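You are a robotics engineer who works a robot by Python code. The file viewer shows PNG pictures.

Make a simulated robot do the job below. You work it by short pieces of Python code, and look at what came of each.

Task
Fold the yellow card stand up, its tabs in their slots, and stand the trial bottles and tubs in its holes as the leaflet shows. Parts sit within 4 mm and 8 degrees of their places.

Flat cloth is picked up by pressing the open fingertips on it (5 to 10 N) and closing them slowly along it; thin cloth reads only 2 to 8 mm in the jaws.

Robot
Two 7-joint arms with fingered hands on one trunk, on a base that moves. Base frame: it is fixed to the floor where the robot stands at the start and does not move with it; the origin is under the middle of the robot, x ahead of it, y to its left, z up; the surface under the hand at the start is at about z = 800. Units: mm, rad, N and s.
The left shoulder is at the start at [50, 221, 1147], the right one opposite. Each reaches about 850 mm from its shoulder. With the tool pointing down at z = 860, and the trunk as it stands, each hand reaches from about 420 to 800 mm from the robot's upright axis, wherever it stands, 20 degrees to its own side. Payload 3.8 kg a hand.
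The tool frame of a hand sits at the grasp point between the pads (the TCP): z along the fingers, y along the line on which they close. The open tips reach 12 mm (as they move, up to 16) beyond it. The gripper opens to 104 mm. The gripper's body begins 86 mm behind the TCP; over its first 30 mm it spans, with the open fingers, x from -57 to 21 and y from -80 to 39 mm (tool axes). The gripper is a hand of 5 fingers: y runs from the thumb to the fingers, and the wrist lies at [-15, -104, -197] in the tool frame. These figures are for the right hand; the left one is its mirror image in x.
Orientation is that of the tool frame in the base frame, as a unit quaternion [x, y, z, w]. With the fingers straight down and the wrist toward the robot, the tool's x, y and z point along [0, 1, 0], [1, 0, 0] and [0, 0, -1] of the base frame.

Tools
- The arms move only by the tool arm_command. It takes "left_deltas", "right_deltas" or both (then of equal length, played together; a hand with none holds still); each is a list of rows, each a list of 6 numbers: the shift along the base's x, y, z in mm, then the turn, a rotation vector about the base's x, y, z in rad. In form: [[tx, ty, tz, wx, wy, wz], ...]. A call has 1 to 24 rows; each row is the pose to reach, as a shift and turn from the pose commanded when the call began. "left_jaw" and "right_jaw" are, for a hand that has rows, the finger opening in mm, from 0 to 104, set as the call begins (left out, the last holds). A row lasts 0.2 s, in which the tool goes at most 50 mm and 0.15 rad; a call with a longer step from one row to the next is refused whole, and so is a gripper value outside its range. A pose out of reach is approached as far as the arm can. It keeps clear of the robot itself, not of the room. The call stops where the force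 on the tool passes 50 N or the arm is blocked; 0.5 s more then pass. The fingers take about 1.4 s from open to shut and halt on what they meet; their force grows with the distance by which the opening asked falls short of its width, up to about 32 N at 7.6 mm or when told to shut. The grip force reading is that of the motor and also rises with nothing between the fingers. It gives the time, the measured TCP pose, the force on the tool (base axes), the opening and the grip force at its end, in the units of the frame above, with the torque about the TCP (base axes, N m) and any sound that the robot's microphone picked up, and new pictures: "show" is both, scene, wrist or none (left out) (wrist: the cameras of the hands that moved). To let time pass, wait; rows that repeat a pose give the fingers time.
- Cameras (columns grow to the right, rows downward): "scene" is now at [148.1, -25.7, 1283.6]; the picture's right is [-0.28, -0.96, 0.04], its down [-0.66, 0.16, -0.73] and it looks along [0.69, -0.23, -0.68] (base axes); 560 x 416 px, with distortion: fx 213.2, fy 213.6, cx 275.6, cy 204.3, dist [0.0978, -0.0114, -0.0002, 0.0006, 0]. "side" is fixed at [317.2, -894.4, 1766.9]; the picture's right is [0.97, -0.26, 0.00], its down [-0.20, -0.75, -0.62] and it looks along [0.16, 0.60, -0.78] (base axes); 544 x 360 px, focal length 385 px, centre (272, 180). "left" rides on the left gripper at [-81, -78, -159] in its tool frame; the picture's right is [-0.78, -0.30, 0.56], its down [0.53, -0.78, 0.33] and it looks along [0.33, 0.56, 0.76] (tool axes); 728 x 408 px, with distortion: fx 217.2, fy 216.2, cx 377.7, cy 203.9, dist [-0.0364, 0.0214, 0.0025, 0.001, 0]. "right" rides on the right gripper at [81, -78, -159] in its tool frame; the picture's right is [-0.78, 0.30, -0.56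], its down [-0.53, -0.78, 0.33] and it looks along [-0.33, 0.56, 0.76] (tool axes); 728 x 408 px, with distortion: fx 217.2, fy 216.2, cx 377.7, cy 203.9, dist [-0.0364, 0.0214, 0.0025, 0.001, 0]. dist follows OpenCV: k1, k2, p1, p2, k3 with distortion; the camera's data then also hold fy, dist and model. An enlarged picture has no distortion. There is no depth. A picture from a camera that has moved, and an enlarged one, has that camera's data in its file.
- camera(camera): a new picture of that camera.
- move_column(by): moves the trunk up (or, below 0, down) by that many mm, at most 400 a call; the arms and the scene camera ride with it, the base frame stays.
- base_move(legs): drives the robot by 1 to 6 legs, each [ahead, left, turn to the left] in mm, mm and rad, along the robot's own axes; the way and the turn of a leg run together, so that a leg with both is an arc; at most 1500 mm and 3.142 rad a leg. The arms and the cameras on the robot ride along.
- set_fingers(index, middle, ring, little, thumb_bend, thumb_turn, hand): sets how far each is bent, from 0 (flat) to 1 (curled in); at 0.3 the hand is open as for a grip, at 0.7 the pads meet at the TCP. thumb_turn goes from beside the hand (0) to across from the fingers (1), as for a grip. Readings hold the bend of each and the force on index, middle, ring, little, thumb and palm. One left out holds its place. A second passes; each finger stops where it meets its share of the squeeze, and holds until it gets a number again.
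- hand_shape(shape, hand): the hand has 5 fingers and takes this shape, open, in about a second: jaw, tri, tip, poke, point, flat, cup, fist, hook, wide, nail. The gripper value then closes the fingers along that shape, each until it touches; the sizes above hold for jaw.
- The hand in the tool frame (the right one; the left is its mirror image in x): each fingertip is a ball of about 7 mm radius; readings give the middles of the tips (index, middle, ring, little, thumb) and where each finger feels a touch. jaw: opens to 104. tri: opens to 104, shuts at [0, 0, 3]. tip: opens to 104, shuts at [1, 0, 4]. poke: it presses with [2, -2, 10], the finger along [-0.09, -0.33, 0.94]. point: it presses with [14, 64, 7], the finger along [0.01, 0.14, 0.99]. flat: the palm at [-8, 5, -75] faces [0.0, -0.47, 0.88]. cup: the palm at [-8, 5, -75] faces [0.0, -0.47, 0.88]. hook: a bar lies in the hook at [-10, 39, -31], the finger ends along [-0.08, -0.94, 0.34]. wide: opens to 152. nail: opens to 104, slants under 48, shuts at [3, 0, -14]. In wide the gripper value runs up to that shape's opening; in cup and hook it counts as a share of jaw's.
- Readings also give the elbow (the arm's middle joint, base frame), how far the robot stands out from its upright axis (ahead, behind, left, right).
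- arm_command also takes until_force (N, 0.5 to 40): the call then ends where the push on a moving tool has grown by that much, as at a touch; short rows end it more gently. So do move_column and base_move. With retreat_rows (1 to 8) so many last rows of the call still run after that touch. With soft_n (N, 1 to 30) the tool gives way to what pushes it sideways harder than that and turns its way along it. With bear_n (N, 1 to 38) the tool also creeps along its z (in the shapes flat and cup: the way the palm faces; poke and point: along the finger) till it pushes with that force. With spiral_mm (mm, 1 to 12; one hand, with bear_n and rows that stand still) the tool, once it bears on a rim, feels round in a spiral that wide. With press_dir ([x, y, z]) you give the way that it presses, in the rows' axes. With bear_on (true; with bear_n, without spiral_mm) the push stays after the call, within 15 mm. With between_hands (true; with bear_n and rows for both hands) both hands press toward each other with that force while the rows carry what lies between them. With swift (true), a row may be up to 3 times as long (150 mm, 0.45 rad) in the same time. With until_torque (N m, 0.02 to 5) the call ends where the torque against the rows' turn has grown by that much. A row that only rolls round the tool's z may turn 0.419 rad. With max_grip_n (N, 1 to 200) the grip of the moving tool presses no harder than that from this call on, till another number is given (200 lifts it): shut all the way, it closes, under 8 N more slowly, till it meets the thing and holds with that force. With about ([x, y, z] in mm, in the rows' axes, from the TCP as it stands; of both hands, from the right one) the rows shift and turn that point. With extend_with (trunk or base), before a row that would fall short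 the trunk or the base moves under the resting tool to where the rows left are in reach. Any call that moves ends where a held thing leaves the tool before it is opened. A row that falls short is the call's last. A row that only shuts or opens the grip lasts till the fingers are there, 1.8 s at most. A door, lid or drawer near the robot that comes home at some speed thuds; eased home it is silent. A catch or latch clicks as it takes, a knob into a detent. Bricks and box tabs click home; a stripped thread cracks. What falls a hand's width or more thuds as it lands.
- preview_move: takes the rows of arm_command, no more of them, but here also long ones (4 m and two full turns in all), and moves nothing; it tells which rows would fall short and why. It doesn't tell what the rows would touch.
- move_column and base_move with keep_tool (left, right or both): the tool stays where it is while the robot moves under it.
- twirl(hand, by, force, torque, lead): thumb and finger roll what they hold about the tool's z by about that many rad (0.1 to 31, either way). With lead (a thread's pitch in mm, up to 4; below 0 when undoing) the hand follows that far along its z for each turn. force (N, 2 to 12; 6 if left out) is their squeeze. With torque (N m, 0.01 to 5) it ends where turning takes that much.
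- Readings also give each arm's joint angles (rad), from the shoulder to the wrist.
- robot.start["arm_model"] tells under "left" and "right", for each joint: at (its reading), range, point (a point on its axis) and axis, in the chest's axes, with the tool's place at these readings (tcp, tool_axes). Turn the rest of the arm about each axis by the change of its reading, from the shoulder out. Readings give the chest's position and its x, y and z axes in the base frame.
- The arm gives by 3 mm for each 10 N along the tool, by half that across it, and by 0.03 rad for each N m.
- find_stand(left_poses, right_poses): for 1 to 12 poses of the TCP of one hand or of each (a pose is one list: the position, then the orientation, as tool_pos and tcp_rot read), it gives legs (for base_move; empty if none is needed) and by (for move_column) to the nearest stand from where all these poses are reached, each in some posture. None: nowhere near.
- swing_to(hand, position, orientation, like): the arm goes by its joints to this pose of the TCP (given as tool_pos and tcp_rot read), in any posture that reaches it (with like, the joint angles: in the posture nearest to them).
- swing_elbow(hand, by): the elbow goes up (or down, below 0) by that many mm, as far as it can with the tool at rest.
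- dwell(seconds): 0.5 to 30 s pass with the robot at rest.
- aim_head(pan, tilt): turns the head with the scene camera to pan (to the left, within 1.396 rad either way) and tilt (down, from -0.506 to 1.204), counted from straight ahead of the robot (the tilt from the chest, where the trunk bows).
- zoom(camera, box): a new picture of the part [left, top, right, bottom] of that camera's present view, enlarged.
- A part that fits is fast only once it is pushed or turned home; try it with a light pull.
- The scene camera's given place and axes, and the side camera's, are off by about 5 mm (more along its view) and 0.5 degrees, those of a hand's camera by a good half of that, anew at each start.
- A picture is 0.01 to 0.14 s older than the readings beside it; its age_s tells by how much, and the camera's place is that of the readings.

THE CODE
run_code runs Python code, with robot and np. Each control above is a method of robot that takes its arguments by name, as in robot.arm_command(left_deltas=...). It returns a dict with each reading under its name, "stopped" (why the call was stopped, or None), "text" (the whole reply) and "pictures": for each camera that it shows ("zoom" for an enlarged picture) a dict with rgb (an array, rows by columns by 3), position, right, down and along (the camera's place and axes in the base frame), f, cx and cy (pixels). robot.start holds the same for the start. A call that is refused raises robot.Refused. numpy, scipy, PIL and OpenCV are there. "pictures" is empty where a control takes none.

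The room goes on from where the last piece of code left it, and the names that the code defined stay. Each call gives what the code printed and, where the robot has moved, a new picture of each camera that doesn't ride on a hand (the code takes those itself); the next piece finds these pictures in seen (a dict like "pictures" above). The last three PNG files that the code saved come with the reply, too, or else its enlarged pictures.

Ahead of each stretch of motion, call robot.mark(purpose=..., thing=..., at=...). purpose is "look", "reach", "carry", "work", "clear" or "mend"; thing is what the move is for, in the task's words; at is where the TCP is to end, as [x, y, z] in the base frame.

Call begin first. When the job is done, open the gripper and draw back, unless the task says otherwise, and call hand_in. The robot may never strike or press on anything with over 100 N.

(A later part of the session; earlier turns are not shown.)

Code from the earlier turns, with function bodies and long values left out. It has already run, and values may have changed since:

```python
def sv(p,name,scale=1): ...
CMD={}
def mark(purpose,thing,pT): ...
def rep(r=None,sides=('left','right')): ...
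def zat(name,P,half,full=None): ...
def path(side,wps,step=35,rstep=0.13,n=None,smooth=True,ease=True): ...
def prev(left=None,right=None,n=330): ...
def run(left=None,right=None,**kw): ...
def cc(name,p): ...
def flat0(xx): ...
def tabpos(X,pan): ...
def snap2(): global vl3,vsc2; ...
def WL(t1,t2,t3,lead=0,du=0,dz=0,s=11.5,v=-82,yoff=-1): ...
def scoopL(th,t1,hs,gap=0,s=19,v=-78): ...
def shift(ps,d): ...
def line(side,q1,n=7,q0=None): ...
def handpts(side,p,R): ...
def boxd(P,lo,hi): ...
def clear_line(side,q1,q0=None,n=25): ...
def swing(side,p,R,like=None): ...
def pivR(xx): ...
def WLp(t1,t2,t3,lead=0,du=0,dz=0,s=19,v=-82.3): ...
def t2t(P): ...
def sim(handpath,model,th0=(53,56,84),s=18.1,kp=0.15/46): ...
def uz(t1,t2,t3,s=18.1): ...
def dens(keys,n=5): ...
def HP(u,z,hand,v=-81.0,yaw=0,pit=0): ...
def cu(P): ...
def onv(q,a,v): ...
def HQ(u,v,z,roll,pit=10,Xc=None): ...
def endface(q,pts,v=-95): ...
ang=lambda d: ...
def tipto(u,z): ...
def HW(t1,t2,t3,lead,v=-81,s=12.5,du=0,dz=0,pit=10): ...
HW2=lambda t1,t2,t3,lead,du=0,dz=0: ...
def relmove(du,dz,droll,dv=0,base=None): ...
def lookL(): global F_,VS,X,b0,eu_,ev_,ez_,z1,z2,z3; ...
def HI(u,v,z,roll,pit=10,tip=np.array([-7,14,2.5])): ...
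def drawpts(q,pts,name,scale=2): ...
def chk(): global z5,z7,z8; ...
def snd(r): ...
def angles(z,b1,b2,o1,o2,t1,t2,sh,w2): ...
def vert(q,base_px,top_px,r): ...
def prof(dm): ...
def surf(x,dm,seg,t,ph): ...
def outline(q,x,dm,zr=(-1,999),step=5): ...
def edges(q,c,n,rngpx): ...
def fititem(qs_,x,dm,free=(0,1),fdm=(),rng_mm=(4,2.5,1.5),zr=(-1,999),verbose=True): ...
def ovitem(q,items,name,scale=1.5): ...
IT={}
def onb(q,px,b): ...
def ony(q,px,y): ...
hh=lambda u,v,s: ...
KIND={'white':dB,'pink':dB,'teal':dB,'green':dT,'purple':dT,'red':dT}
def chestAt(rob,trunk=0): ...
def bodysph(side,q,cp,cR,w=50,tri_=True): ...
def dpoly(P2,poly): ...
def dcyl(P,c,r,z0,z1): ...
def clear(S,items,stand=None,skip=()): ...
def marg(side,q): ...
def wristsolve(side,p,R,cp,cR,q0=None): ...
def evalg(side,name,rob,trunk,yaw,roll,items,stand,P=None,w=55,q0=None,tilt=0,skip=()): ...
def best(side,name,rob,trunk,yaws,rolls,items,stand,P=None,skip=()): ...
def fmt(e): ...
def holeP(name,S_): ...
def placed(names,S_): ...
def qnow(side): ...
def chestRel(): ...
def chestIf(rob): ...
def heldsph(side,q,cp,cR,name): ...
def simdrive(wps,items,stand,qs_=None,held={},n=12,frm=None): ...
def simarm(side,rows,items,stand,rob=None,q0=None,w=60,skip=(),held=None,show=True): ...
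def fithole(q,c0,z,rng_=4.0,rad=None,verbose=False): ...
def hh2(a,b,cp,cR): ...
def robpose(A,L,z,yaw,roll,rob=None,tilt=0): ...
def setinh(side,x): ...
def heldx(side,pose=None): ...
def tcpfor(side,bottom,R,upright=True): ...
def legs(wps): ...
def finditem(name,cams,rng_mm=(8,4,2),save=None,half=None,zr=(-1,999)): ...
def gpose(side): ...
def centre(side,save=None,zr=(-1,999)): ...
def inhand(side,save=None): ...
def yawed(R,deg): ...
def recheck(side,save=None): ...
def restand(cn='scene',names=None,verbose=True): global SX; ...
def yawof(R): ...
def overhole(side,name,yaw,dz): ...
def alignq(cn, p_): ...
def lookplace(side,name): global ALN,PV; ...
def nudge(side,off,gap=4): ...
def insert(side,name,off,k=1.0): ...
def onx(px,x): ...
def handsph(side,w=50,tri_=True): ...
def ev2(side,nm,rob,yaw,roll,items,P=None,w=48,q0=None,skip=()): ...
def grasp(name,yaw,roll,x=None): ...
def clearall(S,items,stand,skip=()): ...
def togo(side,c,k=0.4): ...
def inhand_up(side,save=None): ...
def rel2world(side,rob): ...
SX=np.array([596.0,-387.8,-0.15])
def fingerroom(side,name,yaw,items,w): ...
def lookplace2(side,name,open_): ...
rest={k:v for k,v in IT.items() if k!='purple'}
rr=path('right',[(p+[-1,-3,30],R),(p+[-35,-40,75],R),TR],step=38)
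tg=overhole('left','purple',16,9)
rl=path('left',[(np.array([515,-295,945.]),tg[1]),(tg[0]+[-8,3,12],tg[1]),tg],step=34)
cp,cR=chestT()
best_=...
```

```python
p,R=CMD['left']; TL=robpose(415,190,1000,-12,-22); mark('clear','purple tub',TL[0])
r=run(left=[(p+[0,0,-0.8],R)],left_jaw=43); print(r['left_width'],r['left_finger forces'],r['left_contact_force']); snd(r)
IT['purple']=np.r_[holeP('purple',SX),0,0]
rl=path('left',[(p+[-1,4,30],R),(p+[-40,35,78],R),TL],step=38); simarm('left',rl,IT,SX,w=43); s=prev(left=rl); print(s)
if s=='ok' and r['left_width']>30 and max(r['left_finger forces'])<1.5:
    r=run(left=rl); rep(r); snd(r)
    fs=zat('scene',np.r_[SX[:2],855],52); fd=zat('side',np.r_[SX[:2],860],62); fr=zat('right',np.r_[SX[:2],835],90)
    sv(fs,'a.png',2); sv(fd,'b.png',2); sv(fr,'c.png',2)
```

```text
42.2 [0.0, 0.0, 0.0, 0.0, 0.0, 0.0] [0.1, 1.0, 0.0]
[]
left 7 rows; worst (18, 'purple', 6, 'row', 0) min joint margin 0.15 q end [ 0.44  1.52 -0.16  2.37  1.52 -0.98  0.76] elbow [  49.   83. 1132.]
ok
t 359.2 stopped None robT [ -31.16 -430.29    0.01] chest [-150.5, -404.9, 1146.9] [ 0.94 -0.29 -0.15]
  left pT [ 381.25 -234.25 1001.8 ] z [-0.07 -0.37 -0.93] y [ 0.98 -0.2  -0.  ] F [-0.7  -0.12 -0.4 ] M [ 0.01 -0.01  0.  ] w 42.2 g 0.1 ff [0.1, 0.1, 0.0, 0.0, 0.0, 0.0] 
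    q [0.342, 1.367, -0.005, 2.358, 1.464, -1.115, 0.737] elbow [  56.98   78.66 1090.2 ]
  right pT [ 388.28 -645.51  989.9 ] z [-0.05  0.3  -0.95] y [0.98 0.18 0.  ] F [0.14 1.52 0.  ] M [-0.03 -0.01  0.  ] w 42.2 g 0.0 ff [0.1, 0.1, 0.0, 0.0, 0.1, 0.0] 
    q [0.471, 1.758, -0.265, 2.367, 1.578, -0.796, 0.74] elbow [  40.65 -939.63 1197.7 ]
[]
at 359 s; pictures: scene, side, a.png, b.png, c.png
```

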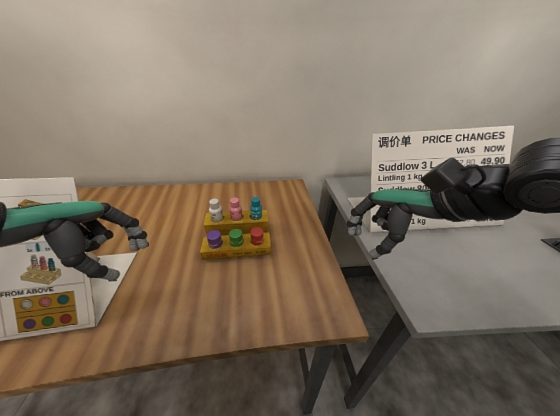

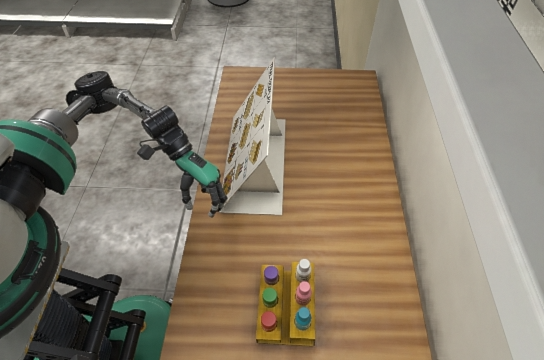

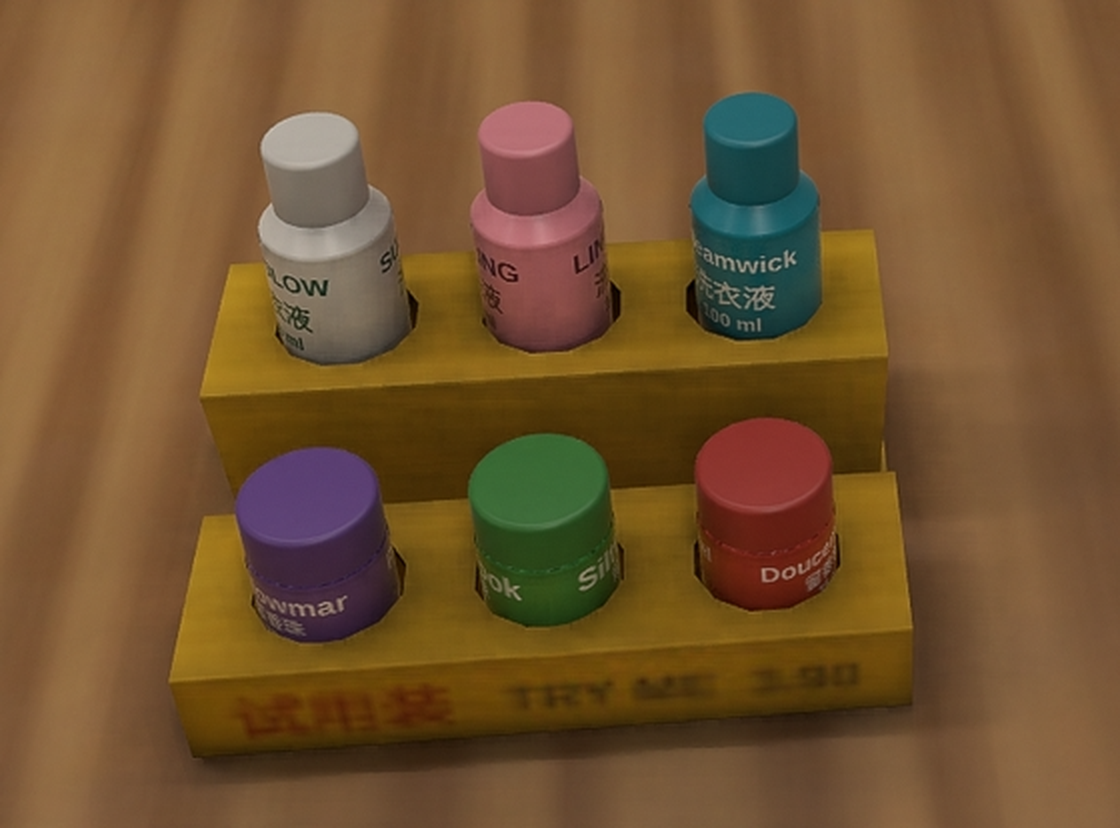

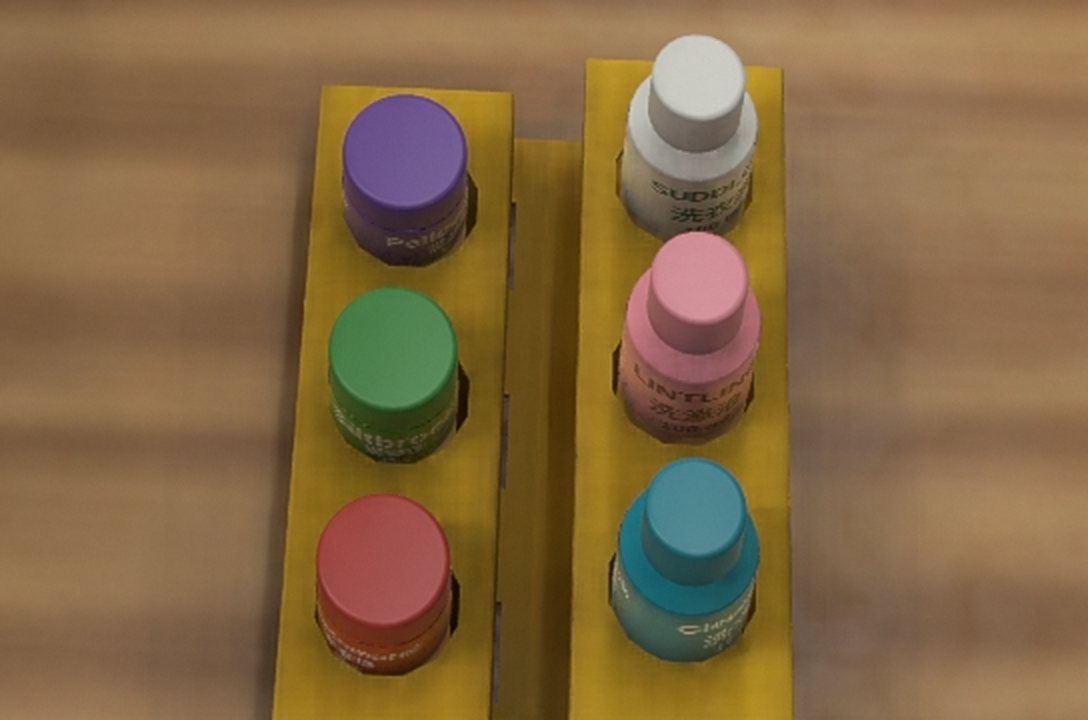

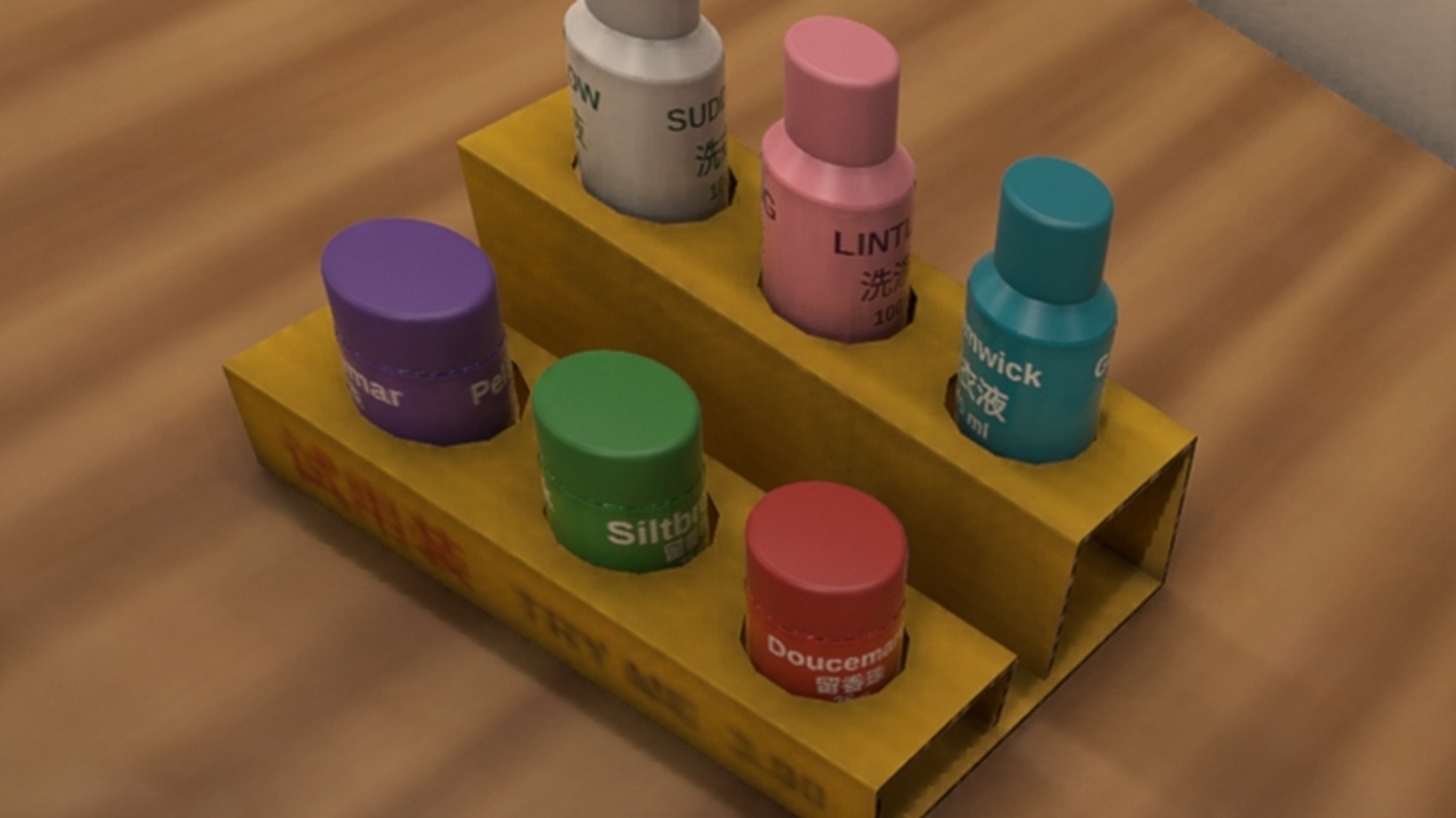

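```python
from PIL import Image
r1 = robot.camera(camera="scene")
r2 = robot.camera(camera="side")
Image.fromarray(np.asarray(r1["pictures"]["scene"]["rgb"]).astype(np.uint8)).resize((1120,832)).save("last_scene.png")
Image.fromarray(np.asarray(r2["pictures"]["side"]["rgb"]).astype(np.uint8)).resize((1088,720)).save("last_side.png")
print(r1["text"][:1500])
try:
    print(SX)
    print(IT)
    print(KIND)
except Exception as e:
    print("err", e)
for n in ["fs","fd","fr"]:
    try:
        p = globals()[n]
        print(n, type(p), {k:(v if k!='rgb' else np.asarray(v).shape) for k,v in p.items()})
    except Exception as e:
        print(n,"err",e)
```

```text
taken
[ 596.   -387.8    -0.15]
{'pink': array([ 634.5, -387.9,  803.3,    0. ,    0. ]), 'red': array([ 554.85, -445.69,  803.3 ,    0.  ,    0.  ]), 'teal': array([ 634.35, -445.9 ,  803.3 ,    0.  ,    0.  ]), 'green': array([ 555.  , -387.69,  803.3 ,    0.  ,    0.  ]), 'purple': array([ 555.15, -329.69,  803.3 ,    0.  ,    0.  ]), 'white': array([ 634.65, -329.9 ,  803.3 ,    0.  ,    0.  ])}
{'white': array([ 18.1,  13. ,  91. ,  97. , 120. ]), 'pink': array([ 18.1,  13. ,  91. ,  97. , 120. ]), 'teal': array([ 18.1,  13. ,  91. ,  97. , 120. ]), 'green': array([18.1, 17.8, 46. , 47. , 65. ]), 'purple': array([18.1, 17.8, 46. , 47. , 65. ]), 'red': array([18.1, 17.8, 46. , 47. , 65. ])}
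fs <class 'dict'> {'position': array([ 127.1 , -440.38, 1287.6 ]), 'right': array([-0.11, -0.99,  0.02]), 'down': array([-0.6 ,  0.05, -0.8 ]), 'along': array([ 0.79, -0.1 , -0.6 ]), 'f': 1140.2, 'cx': 482.4, 'cy': 86.7, 'age_s': 0.119, 'rgb': (414, 560, 3)}
fd <class 'dict'> {'position': array([ 578.06, -752.6 , 1766.9 ]), 'right': array([1.  , 0.05, 0.  ]), 'down': array([ 0.04, -0.78, -0.62]), 'along': array([-0.03,  0.62, -0.78]), 'f': 1689.2, 'cx': 206.2, 'cy': -328.9, 'age_s': 0.124, 'rgb': (360, 544, 3)}
fr <class 'dict'> {'position': array([ 306.86, -631.17, 1166.3 ]), 'right': array([ 0.46, -0.84,  0.29]), 'down': array([-0.69, -0.54, -0.48]), 'along': array([ 0.56,  0.02, -0.83]), 'f': 848.9, 'cx': 694.1, 'cy': 538.2, 'age_s': 0.127, 'rgb': (409, 728, 3)}
at 359 s; pictures: last_scene.png, last_side.png
```

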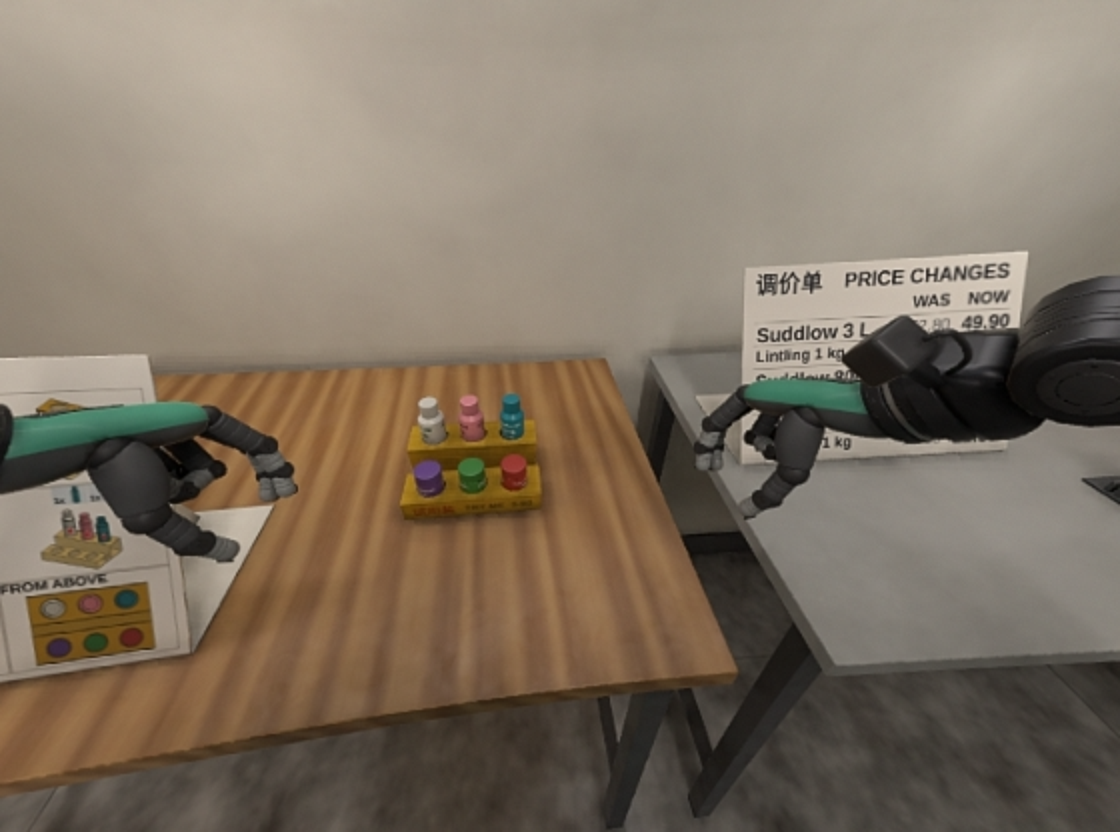

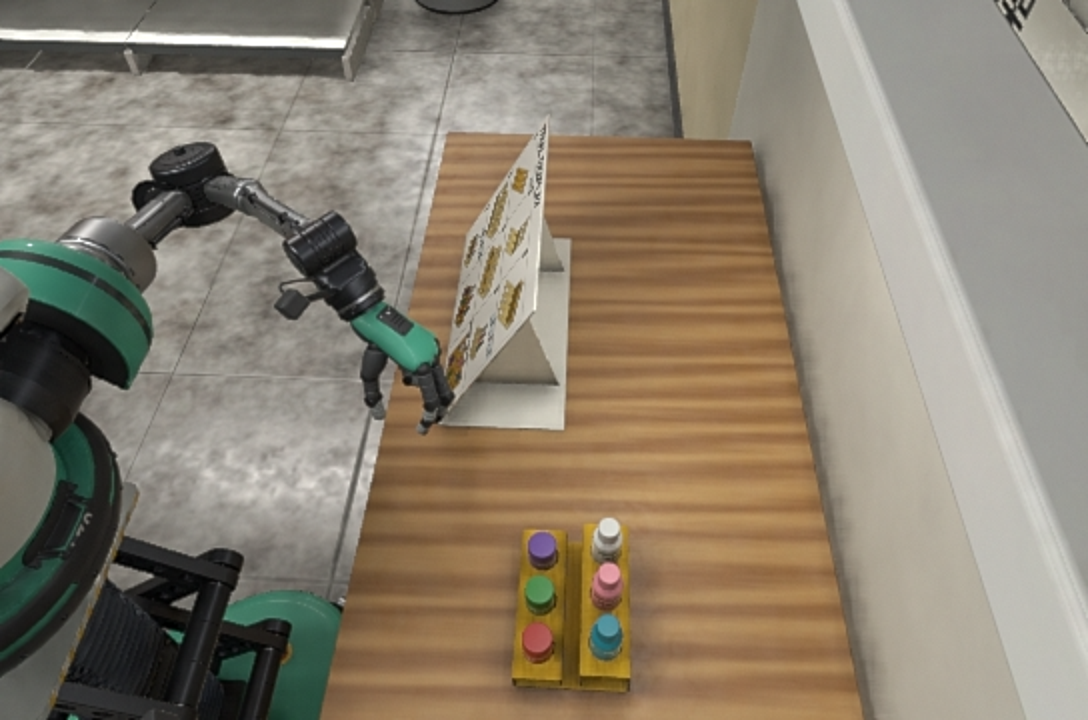

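```python
qs=[cc('side',fd),cc('scene',fs)]
for name in ['white','pink','teal','purple','green','red']:
    print('==',name, 'nominal', IT[name])
    try:
        o=fititem(qs,IT[name].copy(),KIND[name].copy())
        print('pos only:',o)
    except Exception as e:
        print('err',repr(e))
    try:
        o=fititem(qs,IT[name].copy(),KIND[name].copy(),free=(0,1,3,4))
        print('pos+tilt:',o)
    except Exception as e:
        print('err',repr(e))
z1=robot.zoom(camera="scene",box=[185,185,290,268])
z2=robot.zoom(camera="side",box=[220,248,355,355])
```

```text
== white nominal [ 634.65 -329.9   803.3     0.      0.  ]
fit [ 635.2 -327.8  803.3] tilt deg [0. 0.] dims [ 18.1  13.   91.   97.  120. ] n 96 med|r| 0.31
pos only: (array([ 635.16, -327.78,  803.3 ,    0.  ,    0.  ]), array([ 18.1,  13. ,  91. ,  97. , 120. ]))
fit [ 635.3 -328.4  803.3] tilt deg [-0.5 -0.1] dims [ 18.1  13.   91.   97.  120. ] n 97 med|r| 0.31
pos+tilt: (array([ 635.32, -328.42,  803.3 ,   -0.01,   -0.  ]), array([ 18.1,  13. ,  91. ,  97. , 120. ]))
== pink nominal [ 634.5 -387.9  803.3    0.     0. ]
fit [ 635.3 -385.4  803.3] tilt deg [0. 0.] dims [ 18.1  13.   91.   97.  120. ] n 96 med|r| 0.24
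pos only: (array([ 635.27, -385.37,  803.3 ,    0.  ,    0.  ]), array([ 18.1,  13. ,  91. ,  97. , 120. ]))
fit [ 636.  -385.9  803.3] tilt deg [-0.4 -0.4] dims [ 18.1  13.   91.   97.  120. ] n 94 med|r| 0.29
pos+tilt: (array([ 635.96, -385.88,  803.3 ,   -0.01,   -0.01]), array([ 18.1,  13. ,  91. ,  97. , 120. ]))
== teal nominal [ 634.35 -445.9   803.3     0.      0.  ]
fit [ 634.1 -446.2  803.3] tilt deg [0. 0.] dims [ 18.1  13.   91.   97.  120. ] n 89 med|r| 0.28
pos only: (array([ 634.12, -446.18,  803.3 ,    0.  ,    0.  ]), array([ 18.1,  13. ,  91. ,  97. , 120. ]))
fit [ 634.3 -447.   803.3] tilt deg [-0.6 -0.1] dims [ 18.1  13.   91.   97.  120. ] n 89 med|r| 0.24
pos+tilt: (array([ 634.32, -446.98,  803.3 ,   -0.01,   -0.  ]), array([ 18.1,  13. ,  91. ,  97. , 120. ]))
== purple nominal [ 555.15 -329.69  803.3     0.      0.  ]
fit [ 555.1 -328.1  803.3] tilt deg [0. 0.] dims [18.1 17.8 46.  47.  65. ] n 82 med|r| 0.25
pos only: (array([ 555.07, -328.06,  803.3 ,    0.  ,    0.  ]), array([18.1, 17.8, 46. , 47. , 65. ]))
fit [ 554.9 -328.4  803.3] tilt deg [-0.4  0.3] dims [18.1 17.8 46.  47.  65. ] n 83 med|r| 0.29
pos+tilt: (array([ 554.92, -328.39,  803.3 ,   -0.01,    0.  ]), array([18.1, 17.8, 46. , 47. , 65. ]))
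== green nominal [ 555.   -387.69  803.3     0.      0.  ]
fit [ 554.8 -386.6  803.3] tilt deg [0. 0.] dims [18.1 17.8 46.  47.  65. ] n 83 med|r| 0.25
pos only: (array([ 554.84, -386.61,  803.3 ,    0.  ,    0.  ]), array([18.1, 17.8, 46. , 47. , 65. ]))
fit [ 554.8 -387.   803.3] tilt deg [-0.5  0. ] dims [18.1 17.8 46.  47.  65. ] n 81 med|r| 0.26
pos+tilt: (array([ 554.79, -386.99,  803.3 ,   -0.01,    0.  ]), array([18.1, 17.8, 46. , 47. , 65. ]))
== red nominal [ 554.85 -445.69  803.3     0.      0.  ]
fit [ 555.4 -444.7  803.3] tilt deg [0. 0.] dims [18.1 17.8 46.  47.  65. ] n 73 med|r| 0.28
pos only: (array([ 555.4 , -444.72,  803.3 ,    0.  ,    0.  ]), array([18.1, 17.8, 46. , 47. , 65. ]))
fit [ 556.  -447.   803.3] tilt deg [-3.1 -0.9] dims [18.1 17.8 46.  47.  65. ] n 78 med|r| 0.35
pos+tilt: (array([ 556.04, -447.04,  803.3 ,   -0.05,   -0.02]), array([18.1, 17.8, 46. , 47. , 65. ]))
at 359 s; pictures: 1466_zoom.png, 1467_zoom.png
```

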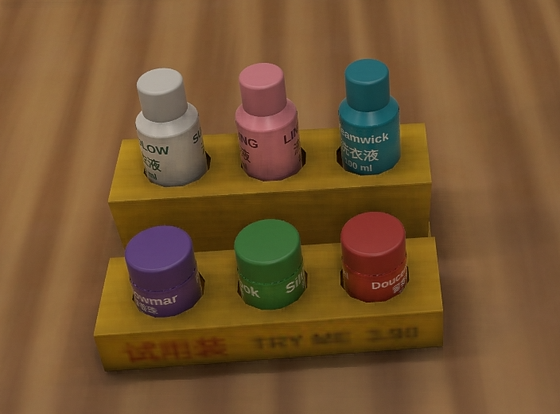

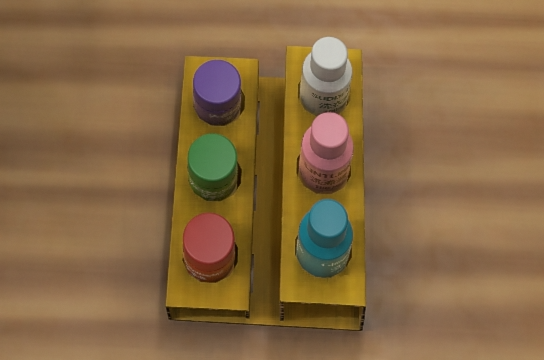

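Request:
hand_in()

```text
Handed in.
```

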